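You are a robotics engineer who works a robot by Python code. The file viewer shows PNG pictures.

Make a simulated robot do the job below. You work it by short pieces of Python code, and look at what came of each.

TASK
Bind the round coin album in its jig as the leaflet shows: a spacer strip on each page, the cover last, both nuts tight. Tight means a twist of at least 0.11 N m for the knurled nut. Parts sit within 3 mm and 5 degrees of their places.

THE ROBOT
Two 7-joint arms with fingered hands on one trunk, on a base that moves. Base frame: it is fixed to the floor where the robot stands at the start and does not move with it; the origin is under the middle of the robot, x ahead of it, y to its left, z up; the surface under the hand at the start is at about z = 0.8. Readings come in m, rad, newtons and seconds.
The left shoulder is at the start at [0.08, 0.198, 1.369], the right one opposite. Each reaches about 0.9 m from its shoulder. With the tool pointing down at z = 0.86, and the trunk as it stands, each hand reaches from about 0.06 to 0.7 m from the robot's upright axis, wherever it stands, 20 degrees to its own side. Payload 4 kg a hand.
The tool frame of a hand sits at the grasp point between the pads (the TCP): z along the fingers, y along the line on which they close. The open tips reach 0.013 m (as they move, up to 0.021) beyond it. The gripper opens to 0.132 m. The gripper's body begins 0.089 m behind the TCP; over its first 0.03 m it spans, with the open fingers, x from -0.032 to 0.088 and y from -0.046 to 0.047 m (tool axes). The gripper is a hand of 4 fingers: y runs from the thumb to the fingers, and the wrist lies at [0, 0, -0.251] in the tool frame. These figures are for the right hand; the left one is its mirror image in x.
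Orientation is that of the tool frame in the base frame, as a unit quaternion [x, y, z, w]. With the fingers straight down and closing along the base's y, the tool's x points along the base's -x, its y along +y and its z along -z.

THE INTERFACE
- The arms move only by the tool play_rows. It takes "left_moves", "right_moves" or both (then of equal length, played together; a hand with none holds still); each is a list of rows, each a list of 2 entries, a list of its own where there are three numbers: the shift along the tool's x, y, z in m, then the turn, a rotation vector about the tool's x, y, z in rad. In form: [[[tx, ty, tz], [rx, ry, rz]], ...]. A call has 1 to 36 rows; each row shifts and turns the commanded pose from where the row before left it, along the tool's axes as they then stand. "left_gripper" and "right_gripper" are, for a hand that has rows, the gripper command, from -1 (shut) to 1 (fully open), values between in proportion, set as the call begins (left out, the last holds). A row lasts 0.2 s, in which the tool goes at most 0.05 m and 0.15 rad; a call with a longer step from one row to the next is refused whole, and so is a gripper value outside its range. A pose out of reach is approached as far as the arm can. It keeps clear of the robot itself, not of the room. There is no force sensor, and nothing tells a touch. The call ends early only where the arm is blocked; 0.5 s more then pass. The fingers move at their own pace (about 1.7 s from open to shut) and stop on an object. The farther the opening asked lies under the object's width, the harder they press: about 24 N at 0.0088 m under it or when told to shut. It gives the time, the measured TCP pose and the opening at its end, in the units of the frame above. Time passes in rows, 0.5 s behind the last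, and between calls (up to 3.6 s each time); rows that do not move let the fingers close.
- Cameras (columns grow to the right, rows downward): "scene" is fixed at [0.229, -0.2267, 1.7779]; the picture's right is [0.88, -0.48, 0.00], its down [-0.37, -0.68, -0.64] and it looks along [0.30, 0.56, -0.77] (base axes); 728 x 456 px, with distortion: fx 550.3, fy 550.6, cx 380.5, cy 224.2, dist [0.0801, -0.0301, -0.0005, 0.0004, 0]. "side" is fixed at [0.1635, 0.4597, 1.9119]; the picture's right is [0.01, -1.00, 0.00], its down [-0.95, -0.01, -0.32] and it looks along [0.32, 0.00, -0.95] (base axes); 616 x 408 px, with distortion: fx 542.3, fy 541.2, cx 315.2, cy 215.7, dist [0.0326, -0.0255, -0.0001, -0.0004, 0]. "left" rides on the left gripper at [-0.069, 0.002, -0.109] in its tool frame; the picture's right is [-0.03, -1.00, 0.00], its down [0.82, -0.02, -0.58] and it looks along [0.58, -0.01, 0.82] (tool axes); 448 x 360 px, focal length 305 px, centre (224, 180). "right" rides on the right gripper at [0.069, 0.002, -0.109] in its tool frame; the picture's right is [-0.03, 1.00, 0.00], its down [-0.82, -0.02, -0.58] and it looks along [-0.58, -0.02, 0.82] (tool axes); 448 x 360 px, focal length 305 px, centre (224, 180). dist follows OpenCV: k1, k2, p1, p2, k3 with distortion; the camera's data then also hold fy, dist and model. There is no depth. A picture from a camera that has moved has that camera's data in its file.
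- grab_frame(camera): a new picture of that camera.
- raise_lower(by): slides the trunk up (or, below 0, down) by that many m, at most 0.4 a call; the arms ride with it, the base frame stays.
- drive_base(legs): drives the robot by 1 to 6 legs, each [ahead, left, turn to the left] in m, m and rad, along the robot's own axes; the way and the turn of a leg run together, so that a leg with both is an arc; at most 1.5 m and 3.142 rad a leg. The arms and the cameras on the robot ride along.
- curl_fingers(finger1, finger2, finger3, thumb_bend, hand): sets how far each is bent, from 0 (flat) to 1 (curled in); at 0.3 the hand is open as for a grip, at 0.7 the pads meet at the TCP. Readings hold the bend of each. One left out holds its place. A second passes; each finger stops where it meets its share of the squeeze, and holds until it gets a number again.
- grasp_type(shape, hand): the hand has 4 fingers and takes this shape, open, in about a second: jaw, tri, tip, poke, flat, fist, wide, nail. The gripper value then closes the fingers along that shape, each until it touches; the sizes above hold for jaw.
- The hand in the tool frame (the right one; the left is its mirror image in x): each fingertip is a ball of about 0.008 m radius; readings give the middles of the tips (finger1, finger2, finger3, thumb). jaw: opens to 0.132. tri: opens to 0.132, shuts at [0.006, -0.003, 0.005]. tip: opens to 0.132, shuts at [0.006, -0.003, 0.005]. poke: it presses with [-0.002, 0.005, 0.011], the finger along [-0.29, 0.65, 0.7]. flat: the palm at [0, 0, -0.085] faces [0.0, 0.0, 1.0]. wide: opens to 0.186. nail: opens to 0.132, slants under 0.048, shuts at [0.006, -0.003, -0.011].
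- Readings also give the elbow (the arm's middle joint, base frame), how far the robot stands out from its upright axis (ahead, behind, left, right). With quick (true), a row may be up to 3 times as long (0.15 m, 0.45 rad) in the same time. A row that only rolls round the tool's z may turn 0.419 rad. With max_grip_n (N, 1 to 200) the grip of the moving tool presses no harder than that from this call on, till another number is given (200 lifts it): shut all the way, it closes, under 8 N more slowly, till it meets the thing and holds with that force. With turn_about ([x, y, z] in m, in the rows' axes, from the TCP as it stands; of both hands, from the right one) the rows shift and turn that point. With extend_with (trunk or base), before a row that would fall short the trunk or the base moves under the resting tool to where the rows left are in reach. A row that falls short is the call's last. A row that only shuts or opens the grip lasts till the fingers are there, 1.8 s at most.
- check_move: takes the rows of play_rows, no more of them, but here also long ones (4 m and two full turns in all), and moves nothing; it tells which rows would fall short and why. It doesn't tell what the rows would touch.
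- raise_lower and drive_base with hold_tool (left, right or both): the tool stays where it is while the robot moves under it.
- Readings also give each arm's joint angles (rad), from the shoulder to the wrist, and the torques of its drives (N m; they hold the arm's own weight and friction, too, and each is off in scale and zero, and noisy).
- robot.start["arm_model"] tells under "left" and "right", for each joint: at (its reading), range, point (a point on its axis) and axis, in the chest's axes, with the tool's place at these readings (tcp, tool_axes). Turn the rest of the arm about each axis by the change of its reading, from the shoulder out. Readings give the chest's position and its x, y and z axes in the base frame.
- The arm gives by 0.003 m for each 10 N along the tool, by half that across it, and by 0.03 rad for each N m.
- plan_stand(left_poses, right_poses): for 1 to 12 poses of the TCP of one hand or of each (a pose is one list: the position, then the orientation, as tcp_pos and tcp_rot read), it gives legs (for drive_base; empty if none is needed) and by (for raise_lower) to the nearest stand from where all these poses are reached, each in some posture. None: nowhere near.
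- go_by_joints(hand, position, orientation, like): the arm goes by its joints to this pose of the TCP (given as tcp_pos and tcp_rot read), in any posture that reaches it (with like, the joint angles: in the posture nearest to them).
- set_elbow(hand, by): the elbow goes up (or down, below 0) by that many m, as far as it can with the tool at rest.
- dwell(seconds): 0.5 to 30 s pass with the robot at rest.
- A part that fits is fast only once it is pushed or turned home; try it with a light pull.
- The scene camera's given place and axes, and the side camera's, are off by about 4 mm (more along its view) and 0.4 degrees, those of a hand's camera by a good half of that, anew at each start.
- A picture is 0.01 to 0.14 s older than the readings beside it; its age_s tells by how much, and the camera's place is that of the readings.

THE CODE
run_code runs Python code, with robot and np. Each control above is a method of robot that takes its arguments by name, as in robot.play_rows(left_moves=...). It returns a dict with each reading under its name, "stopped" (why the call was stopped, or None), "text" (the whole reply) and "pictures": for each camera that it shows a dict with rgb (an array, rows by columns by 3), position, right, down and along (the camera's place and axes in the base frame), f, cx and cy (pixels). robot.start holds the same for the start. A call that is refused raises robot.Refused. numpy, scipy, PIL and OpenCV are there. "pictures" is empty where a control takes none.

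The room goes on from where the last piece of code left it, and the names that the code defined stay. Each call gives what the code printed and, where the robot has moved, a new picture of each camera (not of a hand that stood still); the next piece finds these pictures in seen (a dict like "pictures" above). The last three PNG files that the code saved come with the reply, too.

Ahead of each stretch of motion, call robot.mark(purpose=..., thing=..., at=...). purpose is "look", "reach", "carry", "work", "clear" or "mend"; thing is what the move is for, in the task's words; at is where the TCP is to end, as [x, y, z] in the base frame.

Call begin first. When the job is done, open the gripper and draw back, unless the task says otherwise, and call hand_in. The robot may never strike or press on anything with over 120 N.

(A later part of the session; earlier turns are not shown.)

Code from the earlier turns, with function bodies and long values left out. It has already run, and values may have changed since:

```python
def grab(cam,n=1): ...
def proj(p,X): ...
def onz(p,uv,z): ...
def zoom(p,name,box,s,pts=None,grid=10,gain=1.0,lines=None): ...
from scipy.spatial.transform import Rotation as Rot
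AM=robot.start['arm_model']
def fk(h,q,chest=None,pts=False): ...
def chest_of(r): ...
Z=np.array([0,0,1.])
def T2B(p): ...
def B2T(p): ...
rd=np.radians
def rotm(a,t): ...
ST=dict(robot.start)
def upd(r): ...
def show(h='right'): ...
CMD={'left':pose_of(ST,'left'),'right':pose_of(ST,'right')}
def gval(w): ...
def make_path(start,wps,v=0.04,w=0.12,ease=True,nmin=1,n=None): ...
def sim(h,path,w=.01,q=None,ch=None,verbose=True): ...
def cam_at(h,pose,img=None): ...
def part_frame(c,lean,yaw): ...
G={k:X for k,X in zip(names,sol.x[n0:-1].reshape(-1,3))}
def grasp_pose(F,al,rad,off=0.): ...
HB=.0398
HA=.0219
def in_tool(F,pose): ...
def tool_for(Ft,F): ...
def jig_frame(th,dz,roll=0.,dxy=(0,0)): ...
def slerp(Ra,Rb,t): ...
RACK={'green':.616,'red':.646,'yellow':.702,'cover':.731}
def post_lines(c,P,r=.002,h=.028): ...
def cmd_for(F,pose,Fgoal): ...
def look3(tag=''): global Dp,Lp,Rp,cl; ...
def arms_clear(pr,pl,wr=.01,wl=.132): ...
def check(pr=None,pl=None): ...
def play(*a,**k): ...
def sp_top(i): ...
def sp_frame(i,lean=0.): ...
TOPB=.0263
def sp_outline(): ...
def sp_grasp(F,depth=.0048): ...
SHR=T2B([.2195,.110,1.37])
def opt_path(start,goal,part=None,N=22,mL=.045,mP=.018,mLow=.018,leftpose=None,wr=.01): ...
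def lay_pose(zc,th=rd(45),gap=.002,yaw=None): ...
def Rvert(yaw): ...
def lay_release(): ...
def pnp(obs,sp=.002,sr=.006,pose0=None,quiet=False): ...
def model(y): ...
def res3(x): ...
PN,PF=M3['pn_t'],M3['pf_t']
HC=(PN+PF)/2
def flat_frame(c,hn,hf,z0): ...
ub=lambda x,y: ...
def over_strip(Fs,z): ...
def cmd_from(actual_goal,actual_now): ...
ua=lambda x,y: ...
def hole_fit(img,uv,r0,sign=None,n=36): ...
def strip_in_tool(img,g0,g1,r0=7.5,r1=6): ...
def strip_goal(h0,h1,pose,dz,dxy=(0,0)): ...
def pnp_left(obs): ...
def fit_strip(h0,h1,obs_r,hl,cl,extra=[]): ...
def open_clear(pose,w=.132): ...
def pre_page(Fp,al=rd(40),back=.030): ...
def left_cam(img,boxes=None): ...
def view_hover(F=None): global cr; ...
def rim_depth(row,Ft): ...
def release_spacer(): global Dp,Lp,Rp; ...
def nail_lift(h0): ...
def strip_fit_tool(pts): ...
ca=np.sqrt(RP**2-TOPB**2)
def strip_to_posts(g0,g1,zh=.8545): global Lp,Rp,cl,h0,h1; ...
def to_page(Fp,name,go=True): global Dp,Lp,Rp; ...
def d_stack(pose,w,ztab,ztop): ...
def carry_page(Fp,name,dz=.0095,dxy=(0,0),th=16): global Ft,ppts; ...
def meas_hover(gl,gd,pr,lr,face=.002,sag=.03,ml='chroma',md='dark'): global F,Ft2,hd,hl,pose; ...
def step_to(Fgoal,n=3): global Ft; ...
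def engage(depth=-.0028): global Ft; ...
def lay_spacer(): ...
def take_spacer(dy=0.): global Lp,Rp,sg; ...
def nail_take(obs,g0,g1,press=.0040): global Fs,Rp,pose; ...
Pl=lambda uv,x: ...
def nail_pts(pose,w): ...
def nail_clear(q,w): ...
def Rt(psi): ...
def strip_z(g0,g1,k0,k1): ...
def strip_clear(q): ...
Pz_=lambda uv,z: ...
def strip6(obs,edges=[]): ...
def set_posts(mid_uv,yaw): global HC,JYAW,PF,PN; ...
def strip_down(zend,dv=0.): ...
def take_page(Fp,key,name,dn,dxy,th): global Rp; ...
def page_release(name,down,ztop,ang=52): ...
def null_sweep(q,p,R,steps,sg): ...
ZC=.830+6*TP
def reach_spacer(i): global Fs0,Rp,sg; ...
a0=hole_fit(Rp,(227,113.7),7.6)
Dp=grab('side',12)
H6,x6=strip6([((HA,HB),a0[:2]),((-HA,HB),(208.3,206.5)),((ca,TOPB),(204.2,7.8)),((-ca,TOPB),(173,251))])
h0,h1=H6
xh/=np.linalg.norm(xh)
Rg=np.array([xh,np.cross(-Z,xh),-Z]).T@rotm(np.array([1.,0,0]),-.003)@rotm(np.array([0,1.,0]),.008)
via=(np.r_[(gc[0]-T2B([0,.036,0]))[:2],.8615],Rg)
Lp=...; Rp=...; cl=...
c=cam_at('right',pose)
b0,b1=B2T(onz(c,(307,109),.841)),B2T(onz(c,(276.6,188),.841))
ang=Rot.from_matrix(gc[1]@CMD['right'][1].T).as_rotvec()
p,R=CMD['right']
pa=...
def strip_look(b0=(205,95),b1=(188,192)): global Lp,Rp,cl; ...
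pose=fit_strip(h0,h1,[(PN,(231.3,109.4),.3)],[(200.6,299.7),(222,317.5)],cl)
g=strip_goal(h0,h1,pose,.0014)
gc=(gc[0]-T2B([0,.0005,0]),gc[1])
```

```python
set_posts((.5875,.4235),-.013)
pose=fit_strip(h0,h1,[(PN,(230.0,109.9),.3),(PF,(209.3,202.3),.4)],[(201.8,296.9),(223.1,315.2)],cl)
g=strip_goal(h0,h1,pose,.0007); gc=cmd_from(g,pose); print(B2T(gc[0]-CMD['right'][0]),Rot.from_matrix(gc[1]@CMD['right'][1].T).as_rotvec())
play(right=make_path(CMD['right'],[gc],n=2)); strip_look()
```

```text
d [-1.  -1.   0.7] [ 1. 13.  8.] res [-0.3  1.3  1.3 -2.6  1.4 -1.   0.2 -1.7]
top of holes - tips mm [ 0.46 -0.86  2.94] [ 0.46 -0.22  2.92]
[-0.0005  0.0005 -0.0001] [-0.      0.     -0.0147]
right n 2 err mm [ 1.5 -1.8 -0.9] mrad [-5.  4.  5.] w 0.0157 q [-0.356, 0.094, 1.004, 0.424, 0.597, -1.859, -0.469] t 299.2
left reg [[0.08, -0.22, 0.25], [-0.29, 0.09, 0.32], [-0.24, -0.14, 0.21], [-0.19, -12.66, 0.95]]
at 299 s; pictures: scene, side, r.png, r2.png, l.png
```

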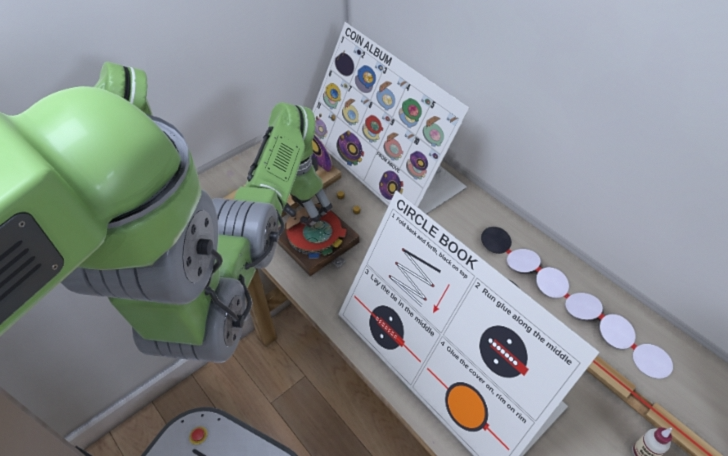

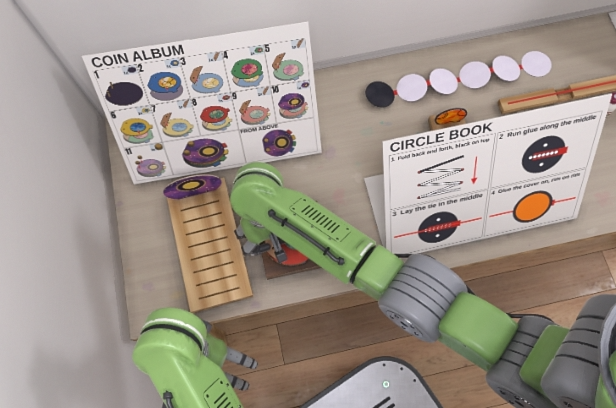

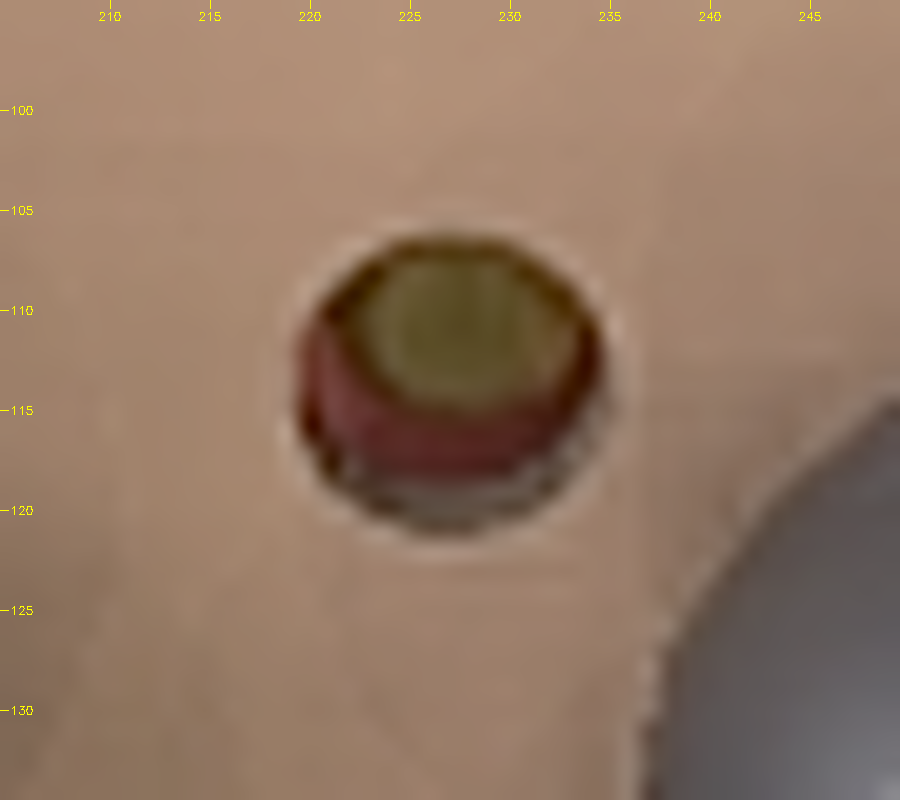

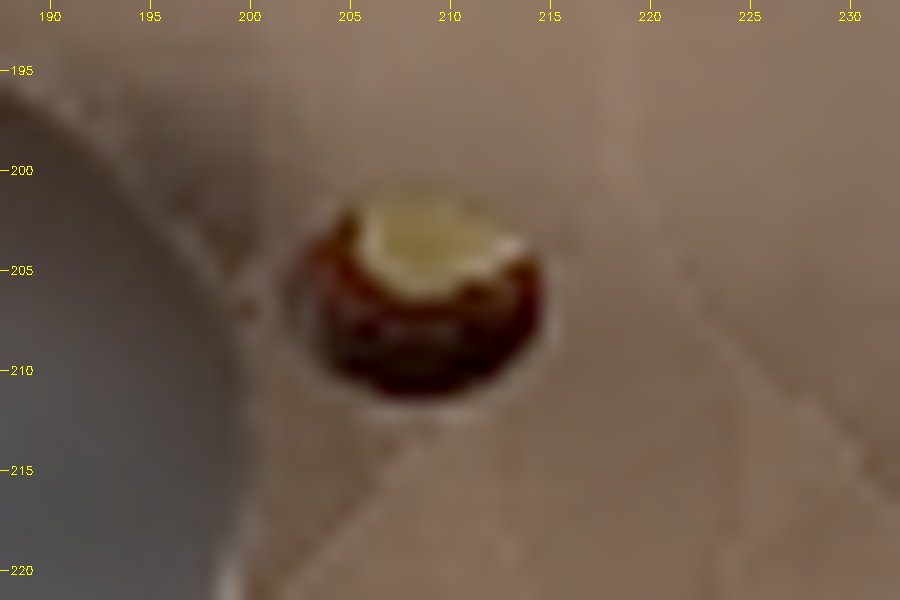

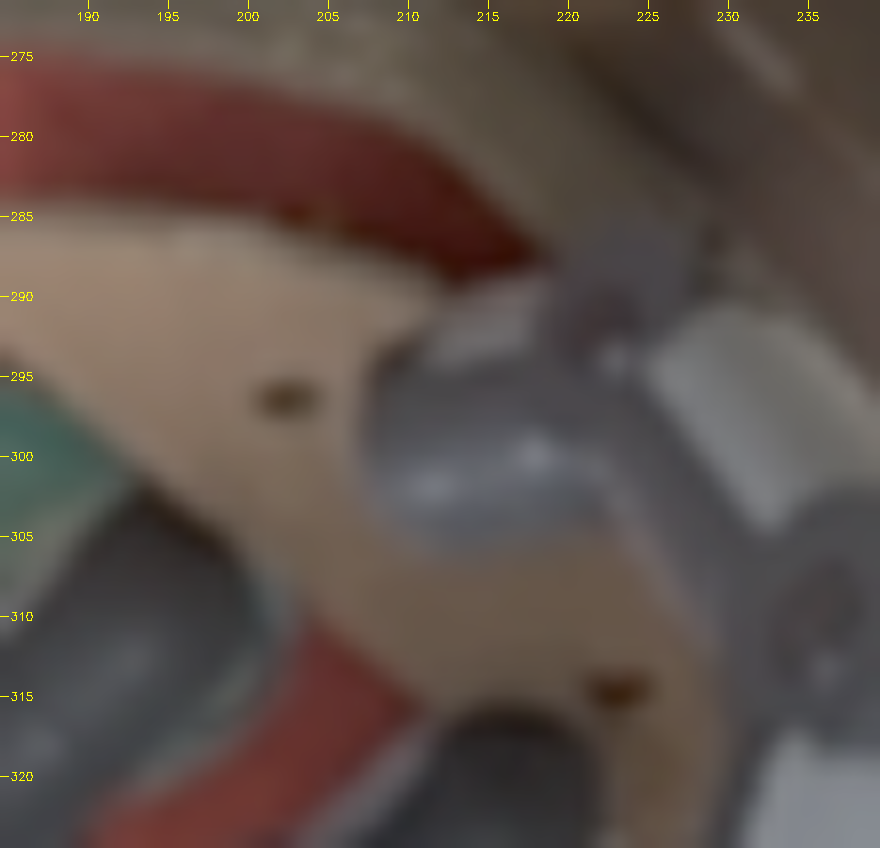

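```python
p,R=CMD['right']
robot.mark(purpose='carry',thing='spacer strip',at=[p[0],p[1],.840])
play(right=[(p-[0,0,k],R) for k in(.0012,.003,.005)]); show()
strip_look((205,88),(186,190))
```

```text
right n 3 err mm [-1.  -0.4 -0.6] mrad [-5.  6.  5.] w 0.0154 q [-0.356, 0.105, 0.984, 0.421, 0.588, -1.841, -0.478] t 300.3
right t 300.3 tcp [0.5897 0.4242 0.8449] z [-0.014 -0.004 -1.   ] x [-0.982 -0.188  0.015] w 0.0154 q [-0.356, 0.105, 0.984, 0.421, 0.588, -1.841, -0.478]
left reg [[0.18, -0.24, 0.25], [-0.14, 0.05, 0.33], [-0.11, -0.16, 0.19], [0.8, 2.76, 1.2]]
at 300 s; pictures: scene, right, side, r.png, r2.png, l.png
```

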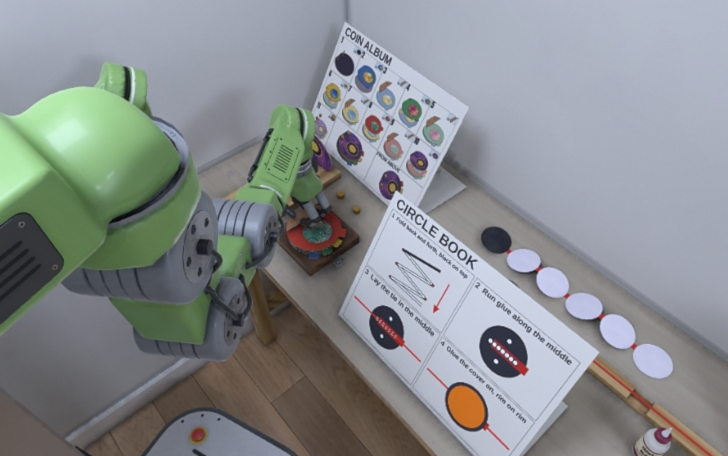

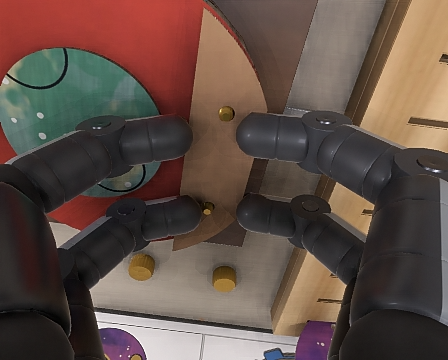

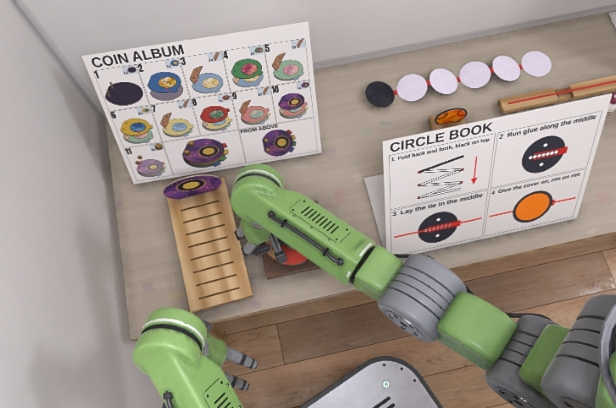

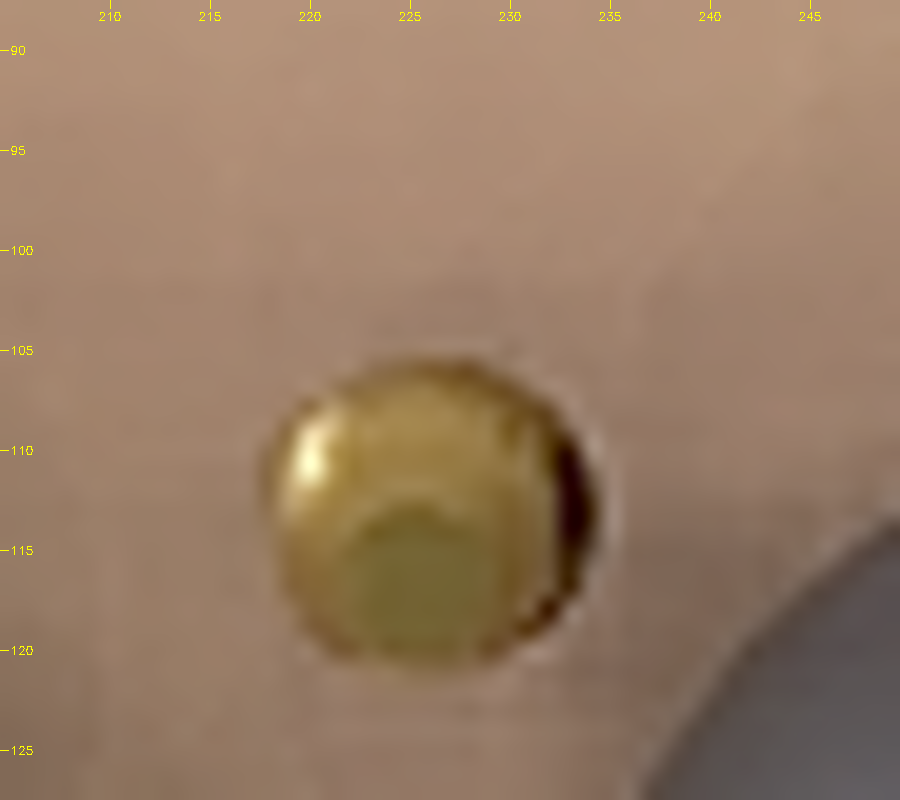

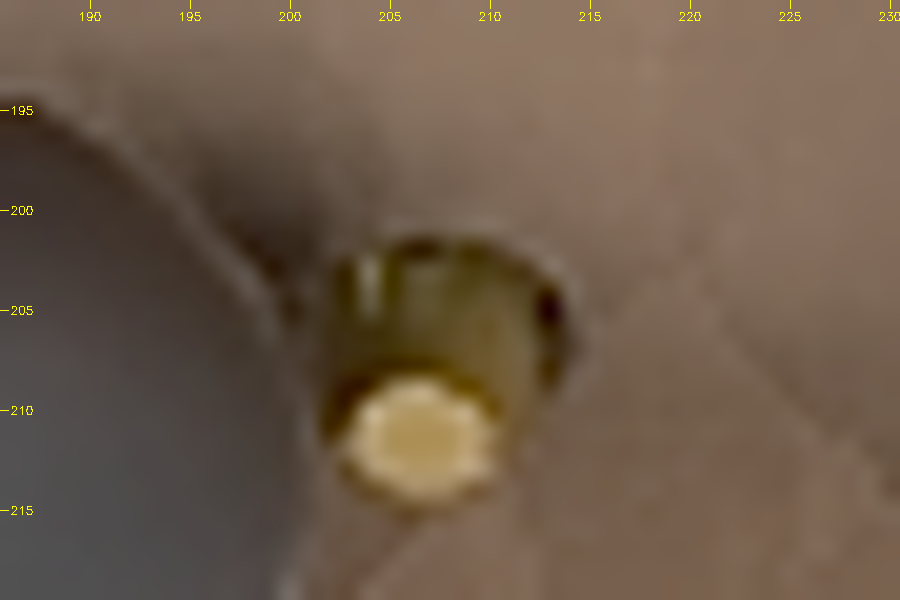

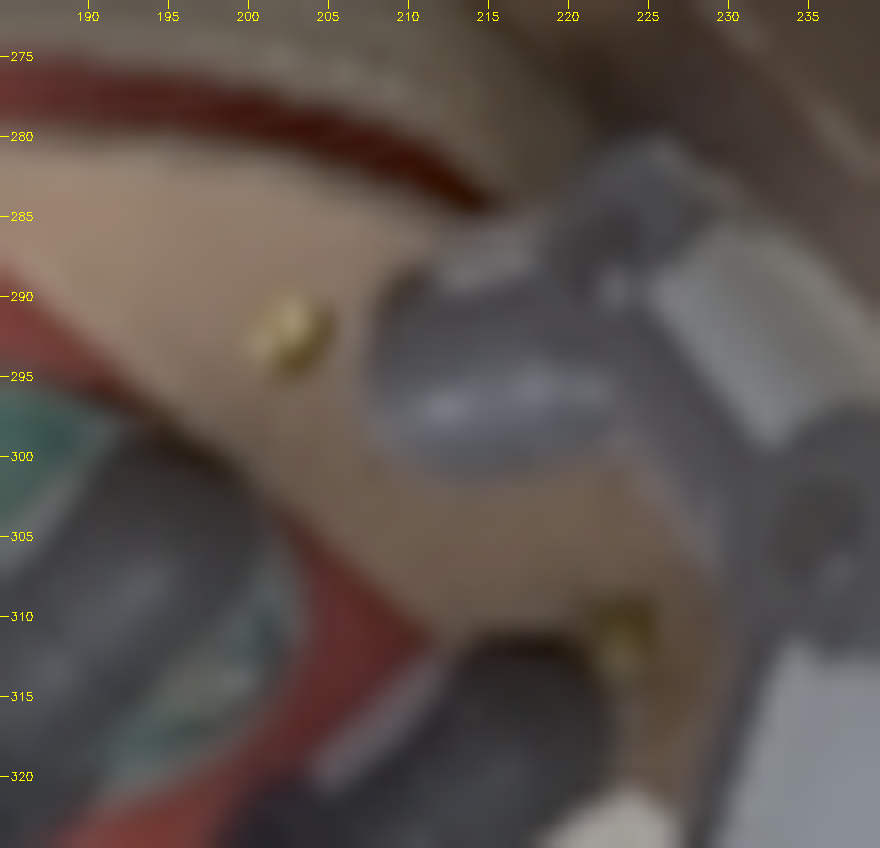

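```python
strip_down(.8400,-.0003); show()
Rp=grab('right',6); zoom(Rp,'r.png',(130,40,330,260),4,grid=20,gain=1.3)
print(SHR, B2T(SHR)); print(RACK)
```

```text
right n 4 err mm [0.1 0.1 3.9] mrad [-3. -0.  5.] w 0.0144 q [-0.358, 0.112, 0.972, 0.421, 0.579, -1.829, -0.483] t 301.4
right t 301.4 tcp [0.5908 0.4245 0.8439] z [-0.008 -0.002 -1.   ] x [-0.982 -0.188  0.008] w 0.0144 q [-0.358, 0.112, 0.972, 0.421, 0.579, -1.829, -0.483]
[0.1864 0.1598 1.37  ] [0.2195 0.11   1.37  ]
{'cover': 0.729}
at 301 s; pictures: scene, side, r.png
```

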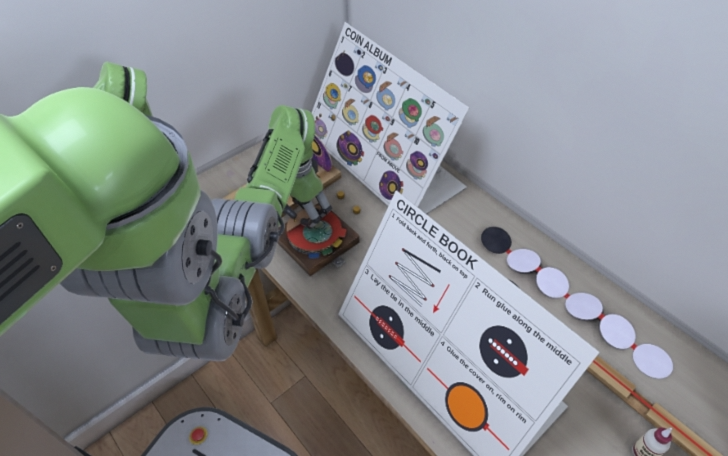

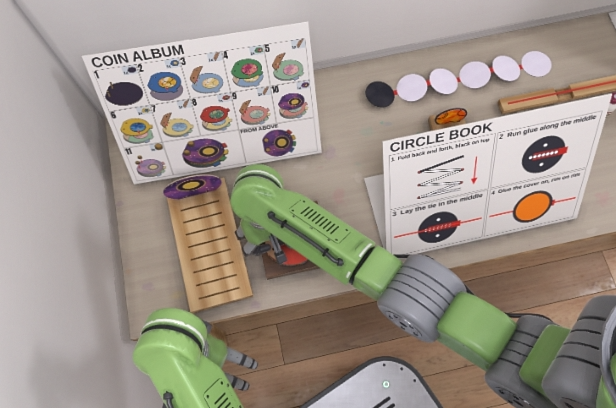

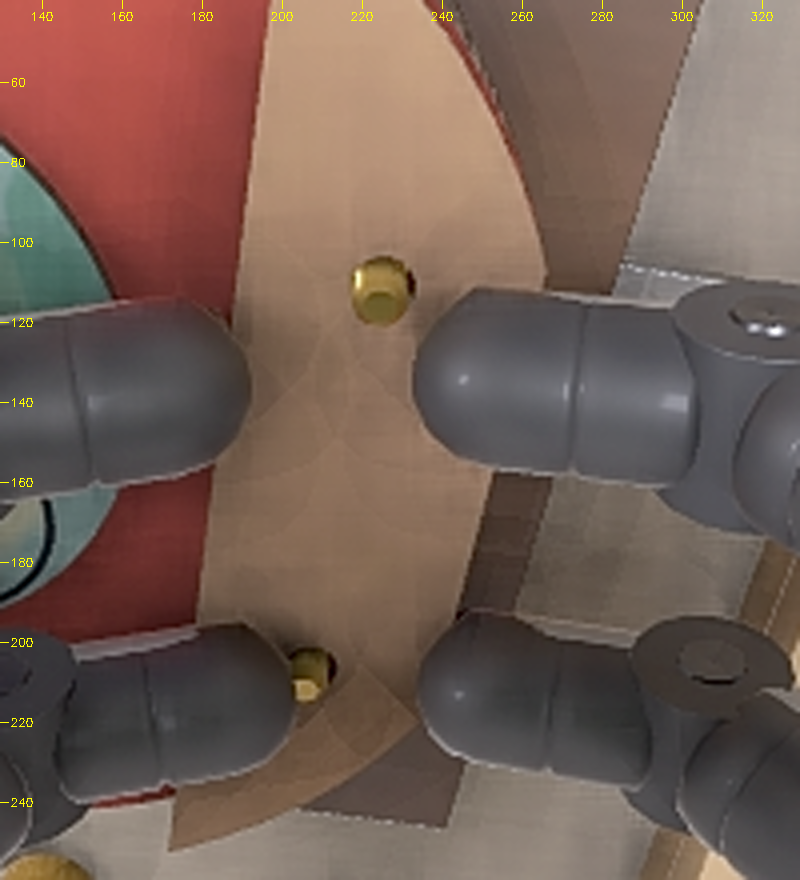

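```python
Lp=grab('left',10); zoom(Lp,'l.png',(140,240,260,340),8,grid=10,gain=1.5)
Fc=part_frame([.729,.5585,.866],rd(1),rd(2.5))
pre=pre_page(Fc,back=.045); p,R=CMD['right']; p0=p+[0,0,.0035]
rel=[(p0,R)]*3+[(p0+[0,0,d],R) for d in(.003,.010,.021,.033)]
path=make_path(rel[-1],opt_path(rel[-1],pre,wr=.10,mP=.02,mLow=.02),v=.035,w=.125)
print(len(path),np.round([open_clear(q) for q in path],3))
Q,_,_=sim('right',rel+path)
print(np.round(Q,2))
def cover_seq(q,al=40,th=17.5,ang=52,wd=.02):
    gp=grasp_pose(Fc,rd(al),.0553,0); Ft_=in_tool(Fc,gp); a,n,s=Fc[1].T; p,R=gp
    up=[(p-s*.04+a*.012,R)]; hov=tool_for(Ft_,jig_frame(rd(th),.0095,rd(1.0)))
    pa=make_path(up[-1],[(hov[0]+[0,0,.03],hov[1]),hov],v=.03,w=.125)
    low=tool_for(Ft_,jig_frame(rd(18.5),-.005,rd(1.0))); hz=T2B([np.sin(rd(ang)),np.cos(rd(ang)),0])
    seq=[gp]+up+pa+[low,(low[0]-hz*wd,low[1])]
    Q,cl_,e=sim('right',seq,q=q,verbose=False); ch_=chest_of(ST)
    el=[B2T(fk('right',x,ch_,True)[2][3]) for x in Q[-2:]]
    print('al',al,'low',np.round(Q[-2],2),'wd',np.round(Q[-1],2),'elbow',np.round(el[-1],3),'clr %.3f'%cl_,'e %.4f'%e)
for al in(36,40,44): cover_seq(Q[-1],al)
print(AM['right']['range'])
```

```text
short [-0.074  -0.0065  0.     -0.1237 -0.1806] min [0.119 0.026 0.018 0.164 0.206]
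14 [0.019 0.021 0.021 0.023 0.029 0.042 0.046 0.039 0.039 0.043 0.05  0.058 0.067 0.069]
right rows 21 ik err 0.0002 leaflet clr 0.069 q end [-0.06  0.56  0.5   0.51  1.13 -1.58 -2.4 ] qmin [-0.36  0.08  0.5   0.42  0.58 -1.93 -2.4 ] qmax [-0.06  0.56  1.07  0.58  1.13 -1.58 -0.43]
[[-0.36  0.12  0.97  0.42  0.58 -1.82 -0.48]
 [-0.36  0.12  0.97  0.42  0.58 -1.82 -0.48]
 [-0.36  0.12  0.97  0.42  0.58 -1.82 -0.48]
 [-0.36  0.11  0.98  0.42  0.58 -1.83 -0.48]
 [-0.36  0.1   1.    0.42  0.59 -1.86 -0.47]
 [-0.36  0.09  1.04  0.42  0.61 -1.89 -0.45]
 [-0.36  0.08  1.07  0.42  0.63 -1.93 -0.43]
 [-0.35  0.08  1.07  0.45  0.63 -1.91 -0.5 ]
 [-0.32  0.08  1.05  0.49  0.65 -1.86 -0.65]
 [-0.3   0.08  1.03  0.52  0.68 -1.82 -0.8 ]
 [-0.27  0.1   1.    0.55  0.71 -1.78 -0.95]
 [-0.24  0.12  0.96  0.57  0.75 -1.74 -1.1 ]
 [-0.21  0.15  0.92  0.58  0.79 -1.71 -1.25]
 [-0.19  0.19  0.88  0.58  0.83 -1.69 -1.41]
 [-0.17  0.23  0.83  0.58  0.88 -1.66 -1.56]
 [-0.14  0.28  0.78  0.58  0.93 -1.64 -1.71]
 [-0.12  0.33  0.73  0.57  0.97 -1.63 -1.86]
 [-0.11  0.39  0.67  0.56  1.02 -1.62 -2.01]
 [-0.09  0.45  0.61  0.54  1.06 -1.6  -2.16]
 [-0.07  0.52  0.54  0.52  1.11 -1.59 -2.32]
 [-0.06  0.56  0.5   0.51  1.13 -1.58 -2.4 ]]
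al 36 low [ 0.13 -0.85  0.88  1.17  1.8  -0.77 -1.8 ] wd [ 0.18 -0.9   0.88  1.2   1.82 -0.82 -1.81] elbow [0.123 0.094 1.092] clr -0.003 e 0.0002
al 40 low [ 0.03 -0.84  0.79  1.25  1.85 -0.59 -1.91] wd [ 0.08 -0.89  0.78  1.29  1.87 -0.64 -1.92] elbow [0.112 0.081 1.088] clr -0.008 e 0.0002
al 44 low [-0.08 -0.8   0.66  1.35  1.95 -0.41 -2.07] wd [-0.04 -0.85  0.64  1.39  1.98 -0.45 -2.09] elbow [0.105 0.064 1.082] clr -0.015 e 0.0001
[[-1.8675, 1.8675], [-1.15192, 2.16421], [-0.45379, 1.65806], [0.03491, 2.56563], [-2.86234, 2.86234], [-2.86234, 2.86234], [-3.00197, 3.00197]]
at 301 s; pictures: l.png
```

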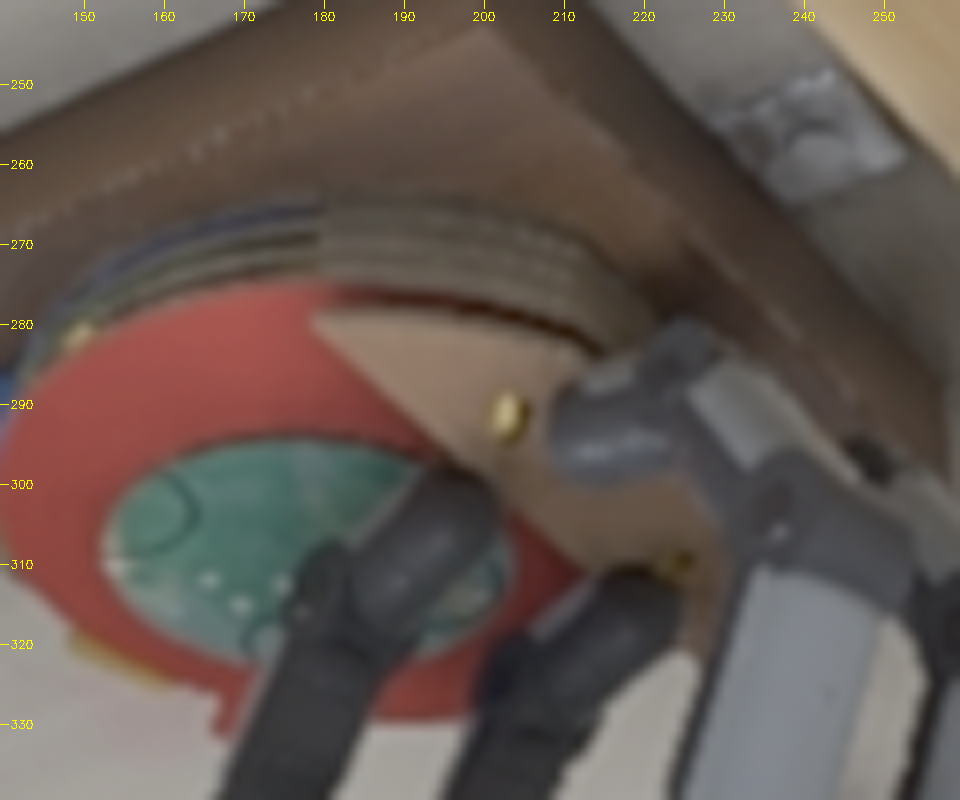

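```python
ch=chest_of(ST)
for k in (3,6,10,13):
    qk=Q[len(rel)+k]; pk,Rk=path[k]
    print('row',k,np.round(B2T(pk),3),np.round(qk,2))
    for q_,el in null_sweep(qk,pk,Rk,12,-1)[1::2]:
        Qr,_,_=sim('right',path[k:],q=q_,verbose=False)
        print('   ',np.round(q_,2),np.round(B2T(el),3),end=' -> '); cover_seq(Qr[-1],40)
```

```text
row 3 [0.634 0.447 0.895] [-0.27  0.1   1.    0.55  0.71 -1.78 -0.95]
    [-0.27  0.13  0.88  0.69  0.74 -1.84 -0.91] [0.37  0.215 1.139] -> al 40 low [ 0.03 -0.77  0.64  1.37  1.78 -0.59 -1.83] wd [ 0.08 -0.81  0.62  1.41  1.81 -0.64 -1.85] elbow [0.107 0.08  1.078] clr -0.008 e 0.0002
    [-0.27  0.16  0.75  0.82  0.77 -1.9  -0.88] [0.37  0.215 1.126] -> al 40 low [ 0.03 -0.69  0.49  1.48  1.72 -0.59 -1.77] wd [ 0.08 -0.74  0.47  1.52  1.76 -0.64 -1.79] elbow [0.103 0.079 1.069] clr -0.008 e 0.0001
    [-0.27  0.21  0.62  0.94  0.79 -1.96 -0.85] [0.371 0.216 1.114] -> al 40 low [ 0.03 -0.62  0.34  1.58  1.68 -0.59 -1.72] wd [ 0.08 -0.66  0.33  1.62  1.72 -0.64 -1.75] elbow [0.1   0.078 1.062] clr -0.008 e 0.0001
    [-0.27  0.26  0.48  1.06  0.82 -2.   -0.82] [0.372 0.216 1.104] -> al 40 low [ 0.03 -0.55  0.2   1.67  1.65 -0.59 -1.68] wd [ 0.08 -0.59  0.18  1.71  1.69 -0.64 -1.71] elbow [0.098 0.077 1.057] clr -0.008 e 0.0001
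    [-0.27  0.33  0.34  1.17  0.84 -2.04 -0.79] [0.372 0.217 1.096] -> al 40 low [ 0.03 -0.48  0.06  1.75  1.62 -0.59 -1.65] wd [ 0.08 -0.52  0.04  1.79  1.67 -0.64 -1.69] elbow [0.096 0.077 1.054] clr -0.008 e 0.0001
    [-0.27  0.39  0.19  1.28  0.86 -2.08 -0.77] [0.373 0.217 1.089] -> al 40 low [ 0.03 -0.41 -0.08  1.83  1.61 -0.59 -1.64] wd [ 0.08 -0.45 -0.09  1.86  1.65 -0.64 -1.67] elbow [0.095 0.077 1.052] clr -0.008 e 0.0001
row 6 [0.666 0.464 0.909] [-0.19  0.19  0.88  0.58  0.83 -1.69 -1.41]
    [-0.19  0.22  0.76  0.72  0.86 -1.74 -1.37] [0.389 0.21  1.137] -> al 40 low [ 0.03 -0.76  0.63  1.38  1.77 -0.59 -1.83] wd [ 0.08 -0.81  0.61  1.42  1.8  -0.64 -1.85] elbow [0.106 0.08  1.077] clr -0.008 e 0.0002
    [-0.19  0.26  0.63  0.85  0.88 -1.79 -1.33] [0.39  0.21  1.125] -> al 40 low [ 0.03 -0.68  0.46  1.49  1.72 -0.59 -1.76] wd [ 0.08 -0.73  0.45  1.54  1.75 -0.64 -1.78] elbow [0.102 0.078 1.068] clr -0.008 e 0.0001
    [-0.19  0.31  0.49  0.97  0.9  -1.84 -1.3 ] [0.39  0.21  1.114] -> al 40 low [ 0.03 -0.6   0.3   1.6   1.67 -0.59 -1.71] wd [ 0.08 -0.65  0.29  1.64  1.71 -0.64 -1.74] elbow [0.099 0.078 1.061] clr -0.008 e 0.0001
    [-0.19  0.37  0.35  1.09  0.92 -1.88 -1.27] [0.391 0.211 1.105] -> al 40 low [ 0.03 -0.52  0.15  1.7   1.64 -0.59 -1.67] wd [ 0.08 -0.57  0.13  1.74  1.68 -0.64 -1.7 ] elbow [0.097 0.077 1.056] clr -0.008 e 0.0001
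    [-0.19  0.43  0.2   1.19  0.93 -1.91 -1.25] [0.392 0.211 1.098] -> al 40 low [ 0.03 -0.44 -0.01  1.79  1.61 -0.59 -1.64] wd [ 0.08 -0.49 -0.02  1.82  1.66 -0.64 -1.68] elbow [0.096 0.077 1.053] clr -0.008 e 0.0001
    [-0.19  0.5   0.04  1.29  0.94 -1.93 -1.23] [0.392 0.212 1.094] -> al 40 low [ 0.03 -0.37 -0.16  1.87  1.61 -0.59 -1.63] wd [ 0.08 -0.41 -0.17  1.9   1.65 -0.64 -1.67] elbow [0.095 0.077 1.051] clr -0.008 e 0.0001
row 10 [0.706 0.483 0.931] [-0.11  0.39  0.67  0.56  1.02 -1.62 -2.01]
    [-0.11  0.42  0.55  0.69  1.03 -1.66 -1.97] [0.426 0.209 1.147] -> al 40 low [ 0.03 -0.74  0.59  1.4   1.76 -0.59 -1.81] wd [ 0.08 -0.79  0.58  1.44  1.79 -0.64 -1.83] elbow [0.105 0.079 1.075] clr -0.008 e 0.0002
    [-0.11  0.46  0.41  0.82  1.05 -1.71 -1.93] [0.426 0.209 1.135] -> al 40 low [ 0.03 -0.65  0.4   1.54  1.7  -0.59 -1.74] wd [ 0.08 -0.69  0.38  1.58  1.73 -0.64 -1.76] elbow [0.101 0.078 1.065] clr -0.008 e 0.0001
    [-0.11  0.52  0.27  0.94  1.06 -1.74 -1.9 ] [0.426 0.209 1.126] -> al 40 low [ 0.03 -0.55  0.21  1.66  1.65 -0.59 -1.68] wd [ 0.08 -0.6   0.2   1.7   1.69 -0.64 -1.71] elbow [0.098 0.077 1.058] clr -0.008 e 0.0001
    [-0.11  0.58  0.12  1.05  1.07 -1.77 -1.88] [0.426 0.209 1.12 ] -> al 40 low [ 0.03 -0.46  0.02  1.77  1.62 -0.59 -1.65] wd [ 0.08 -0.5   0.01  1.81  1.66 -0.64 -1.68] elbow [0.096 0.077 1.053] clr -0.008 e 0.0001
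    [-0.11  0.65 -0.04  1.15  1.08 -1.78 -1.87] [0.426 0.209 1.115] -> al 40 low [ 0.03 -0.36 -0.17  1.87  1.61 -0.59 -1.63] wd [ 0.08 -0.41 -0.18  1.9   1.65 -0.64 -1.67] elbow [0.095 0.076 1.051] clr -0.008 e 0.0001
    [-0.11  0.73 -0.2   1.24  1.08 -1.79 -1.86] [0.426 0.209 1.114] -> al 40 low [ 0.03 -0.27 -0.36  1.96  1.61 -0.59 -1.64] wd [ 0.08 -0.32 -0.36  1.99  1.66 -0.64 -1.68] elbow [0.096 0.077 1.052] clr -0.008 e 0.0001
row 13 [0.731 0.493 0.944] [-0.06  0.56  0.5   0.51  1.13 -1.58 -2.4 ]
    [-0.06  0.59  0.37  0.64  1.14 -1.63 -2.36] [0.453 0.21  1.16 ] -> al 40 low [ 0.03 -0.72  0.55  1.43  1.75 -0.59 -1.79] wd [ 0.08 -0.77  0.54  1.47  1.78 -0.64 -1.82] elbow [0.104 0.079 1.073] clr -0.008 e 0.0001
    [-0.06  0.64  0.23  0.77  1.15 -1.66 -2.32] [0.452 0.21  1.15 ] -> al 40 low [ 0.03 -0.61  0.32  1.59  1.67 -0.59 -1.71] wd [ 0.08 -0.65  0.31  1.63  1.71 -0.64 -1.74] elbow [0.099 0.078 1.062] clr -0.008 e 0.0001
    [-0.06  0.7   0.08  0.89  1.16 -1.69 -2.3 ] [0.452 0.21  1.143] -> al 40 low [ 0.03 -0.5   0.09  1.73  1.63 -0.59 -1.66] wd [ 0.08 -0.54  0.08  1.77  1.67 -0.64 -1.69] elbow [0.096 0.077 1.055] clr -0.008 e 0.0001
    [-0.06  0.77 -0.07  0.99  1.17 -1.7  -2.28] [0.452 0.21  1.139] -> al 40 low [ 0.03 -0.38 -0.13  1.85  1.61 -0.59 -1.63] wd [ 0.08 -0.43 -0.14  1.89  1.65 -0.64 -1.67] elbow [0.095 0.077 1.051] clr -0.008 e 0.0001
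    [-0.06  0.85 -0.23  1.07  1.17 -1.71 -2.28] [0.452 0.21  1.137] -> al 40 low [ 0.03 -0.26 -0.37  1.97  1.61 -0.59 -1.64] wd [ 0.08 -0.31 -0.37  2.    1.66 -0.64 -1.68] elbow [0.096 0.077 1.052] clr -0.008 e 0.0001
    [-0.06  0.93 -0.4   1.14  1.16 -1.7  -2.28] [0.452 0.21  1.139] -> al 40 low [ 0.03 -0.23 -0.43  2.    1.62 -0.59 -1.64] wd [ 0.08 -0.28 -0.43  2.03  1.66 -0.64 -1.68] elbow [0.096 0.077 1.053] clr -0.008 e 0.0001
at 301 s; pictures: none, as the robot has not moved
```

```python
k0,k1=4,10
qa=Q[len(rel)+k0]; qb=null_sweep(Q[len(rel)+k1],*path[k1],7,-1)[-1][0]; print(np.round(qa,2),np.round(qb,2))
for t in np.linspace(0,1,9):
    pt,Rt=fk('right',qa+(qb-qa)*t,ch); print(round(t,2),np.round(B2T(pt),3),np.round(B2T(Rt[:,2]),2),round(open_clear((pt,Rt)),3))
Qr,_,_=sim('right',path[k1:],q=qb); cover_seq(Qr[-1],40)
print(check(rel+path[:k0+1]), arms_clear(rel+path,[CMD['left']],wr=.132))
```

```text
[-0.24  0.12  0.96  0.57  0.75 -1.74 -1.1 ] [-0.11  0.55  0.19  1.    1.07 -1.75 -1.89]
0.0 [0.645 0.453 0.9  ] [ 0.05  0.28 -0.96] 0.029
0.12 [0.653 0.459 0.901] [ 0.04  0.32 -0.95] 0.036
0.25 [0.661 0.464 0.902] [ 0.04  0.35 -0.93] 0.047
0.38 [0.669 0.469 0.904] [ 0.03  0.39 -0.92] 0.04
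0.5 [0.677 0.473 0.908] [ 0.03  0.43 -0.9 ] 0.035
0.62 [0.685 0.476 0.912] [ 0.02  0.46 -0.89] 0.034
0.75 [0.692 0.479 0.917] [ 0.02  0.5  -0.87] 0.038
0.88 [0.699 0.481 0.924] [ 0.02  0.53 -0.85] 0.044
1.0 [0.706 0.483 0.931] [ 0.02  0.56 -0.83] 0.05
right rows 4 ik err 0.0000 leaflet clr 0.062 q end [-0.06  0.69  0.1   0.88  1.16 -1.68 -2.3 ] qmin [-0.11  0.55  0.1   0.88  1.07 -1.75 -2.3 ] qmax [-0.06  0.69  0.19  1.    1.16 -1.68 -1.89]
al 40 low [ 0.03 -0.51  0.12  1.72  1.63 -0.59 -1.66] wd [ 0.08 -0.55  0.1   1.75  1.67 -0.64 -1.7 ] elbow [0.097 0.077 1.055] clr -0.008 e 0.0001
every row is in reach
right rows 21 ik err 0.0002 leaflet clr 0.069 q end [-0.06  0.56  0.5   0.51  1.13 -1.58 -2.4 ] qmin [-0.36  0.08  0.5   0.42  0.58 -1.93 -2.4 ] qmax [-0.06  0.56  1.07  0.58  1.13 -1.58 -0.43]
arm to arm 0.164 left q [-0.04 -0.91  1.53  1.27  2.21  2.43 -0.26]
True (np.float64(0.16365333760832063), np.float64(0.06850081171516148))
at 301 s; pictures: scene, side
```

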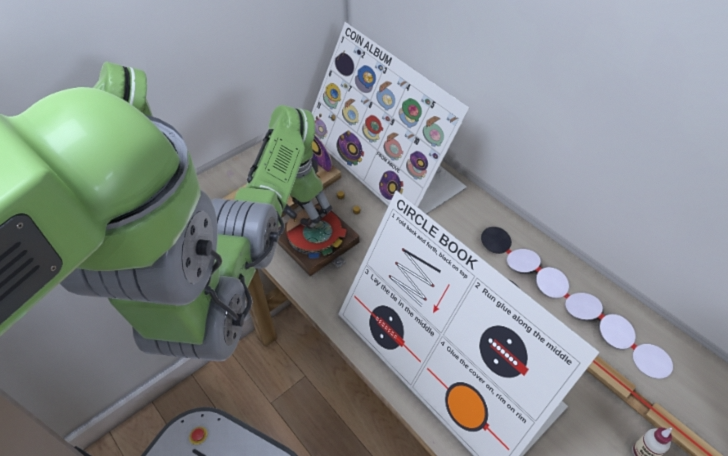

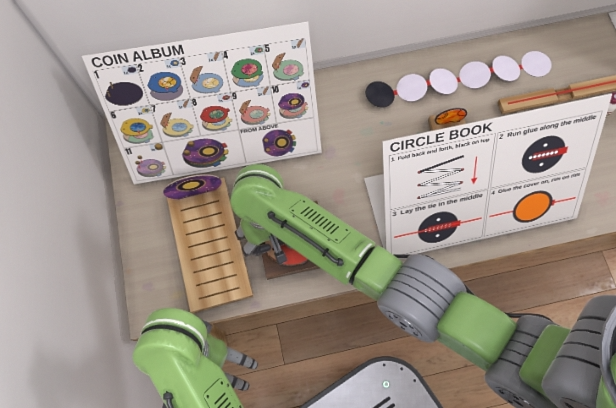

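```python
p,R=CMD['right']; p1=p+[0,0,.0042]
robot.mark(purpose='clear',thing='spacer strip',at=path[k0][0].tolist())
play(right=[(p1,R),(p1+T2B([0,.001,0]),R),(p1+T2B([0,.002,.0005]),R)],rg=gval(.039),max_grip_n=30); show(); print(ST['right_fingertips'])
Rp=grab('right',6); zoom(Rp,'r.png',(130,40,330,260),4,grid=20,gain=1.3)
Lp=grab('left',10); zoom(Lp,'l.png',(140,240,260,340),8,grid=10,gain=1.5)
```

```text
right n 3 err mm [ 0.7 -1.7  0.8] mrad [-5.  4.  5.] w 0.0276 q [-0.358, 0.113, 0.977, 0.417, 0.586, -1.836, -0.48] t 302.4
right t 302.4 tcp [0.5914 0.4246 0.8455] z [-0.012 -0.004 -1.   ] x [-0.982 -0.188  0.013] w 0.0276 q [-0.358, 0.113, 0.977, 0.417, 0.586, -1.836, -0.48]
[[0.0183, 0.0234, -0.012], [-0.018, 0.0247, -0.0099], [-0.0183, -0.0224, -0.0127], [0.0174, -0.025, -0.0103]]
at 303 s; pictures: scene, right, side, r.png, l.png
```

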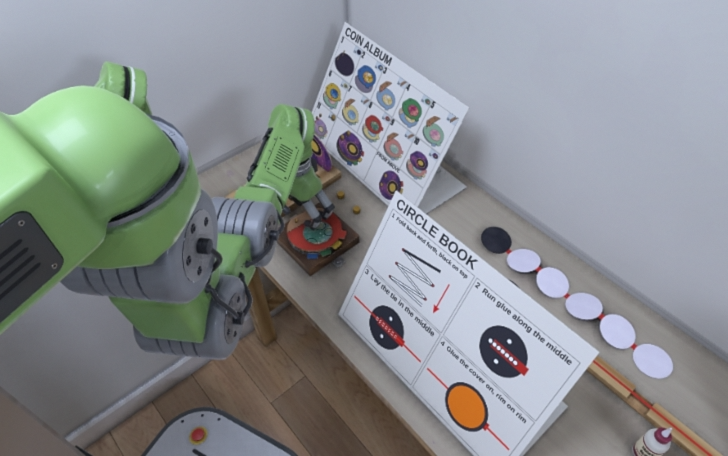

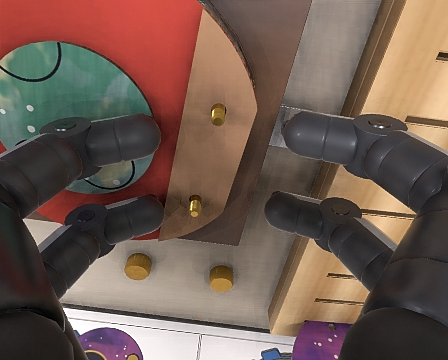

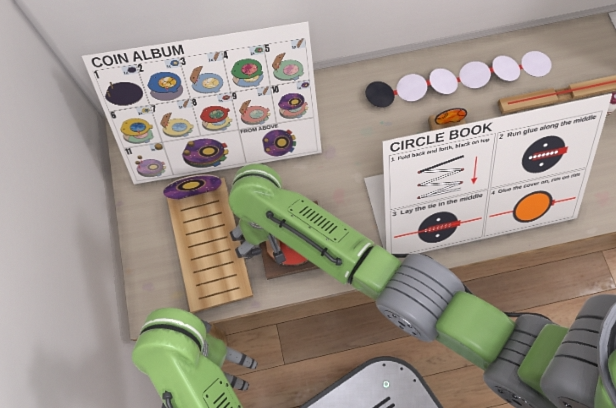

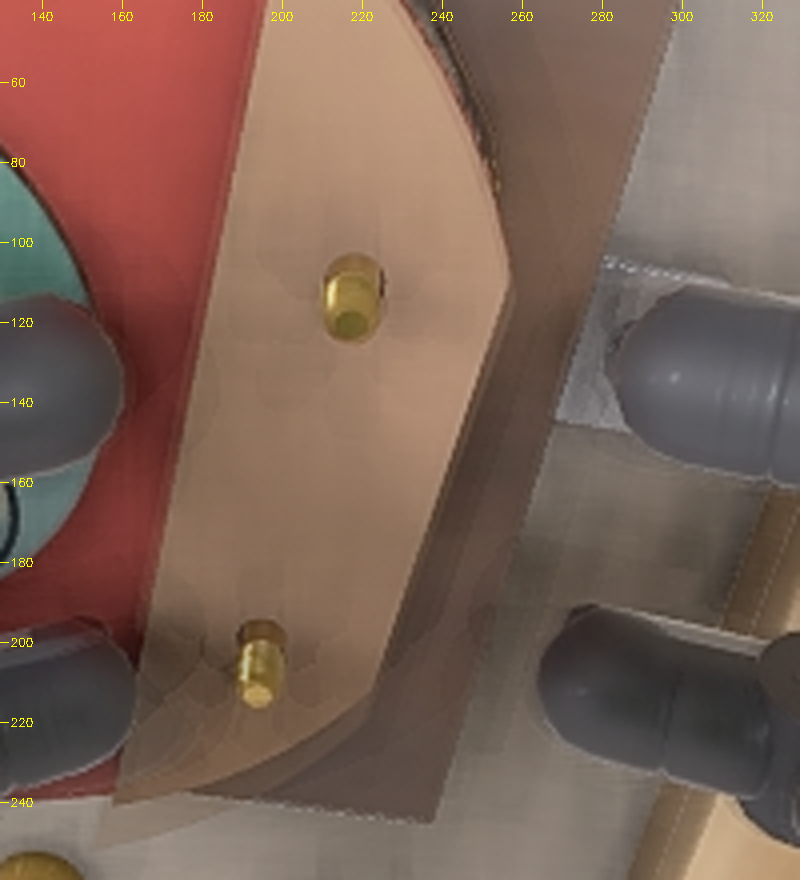

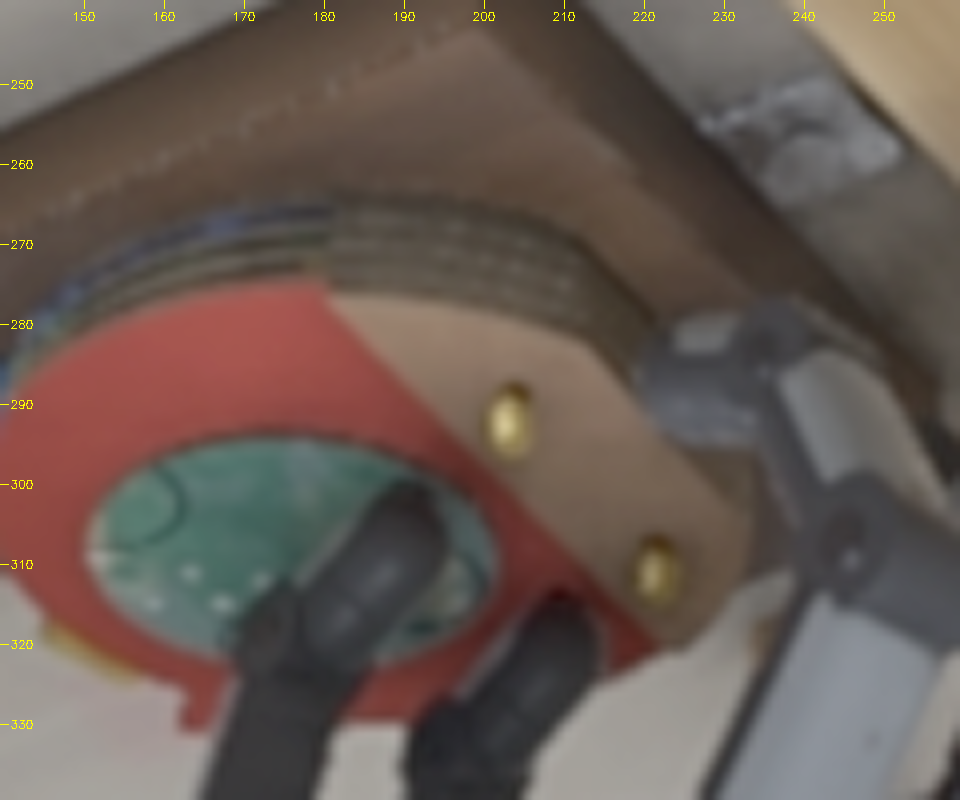

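```python
p,R=CMD['right']
rel=[(p+T2B([0,dv,dz]),R) for dv,dz in((-.002,.0008),(-.0045,.002),(-.005,.007),(-.004,.018),(-.002,.032))]
pa=path[1:k0+1]
print([round(open_clear(q,.045),3) for q in rel+pa], np.round(B2T(path[0][0]),3),np.round(B2T(path[1][0]),3))
lift=rel+make_path(rel[-1],pa,v=.035,w=.125)
if check(lift):
    play(right=lift); show()
    upd(robot.grasp_type(shape='jaw',hand='right'))
look3()
zoom(Lp,'l.png',(140,240,260,340),8,grid=10,gain=1.5); zoom(Dp,'d.png',(250,200,330,290),10,grid=10,gain=1.2)
```

```text
[np.float64(-0.008), np.float64(-0.008), np.float64(-0.007), np.float64(0.004), np.float64(0.018), np.float64(0.022), np.float64(0.021), np.float64(0.028), np.float64(0.033)] [0.597 0.428 0.88 ] [0.61  0.434 0.886]
every row is in reach
right n 11 err mm [ 0.6 -1.  -0.9] mrad [-4.  2.  2.] w 0.0399 q [-0.239, 0.112, 0.977, 0.564, 0.75, -1.751, -1.103] t 305.3
right t 305.3 tcp [0.6453 0.4521 0.8992] z [ 0.05   0.279 -0.959] x [-0.791 -0.576 -0.209] w 0.0399 q [-0.239, 0.112, 0.977, 0.564, 0.75, -1.751, -1.103]
left reg [[0.1, -0.22, 0.22], [-0.15, 0.01, 0.31], [-0.07, -0.2, 0.26], [6.21, -2.0, 1.13]]
at 306 s; pictures: scene, right, side, l.png, d.png
```

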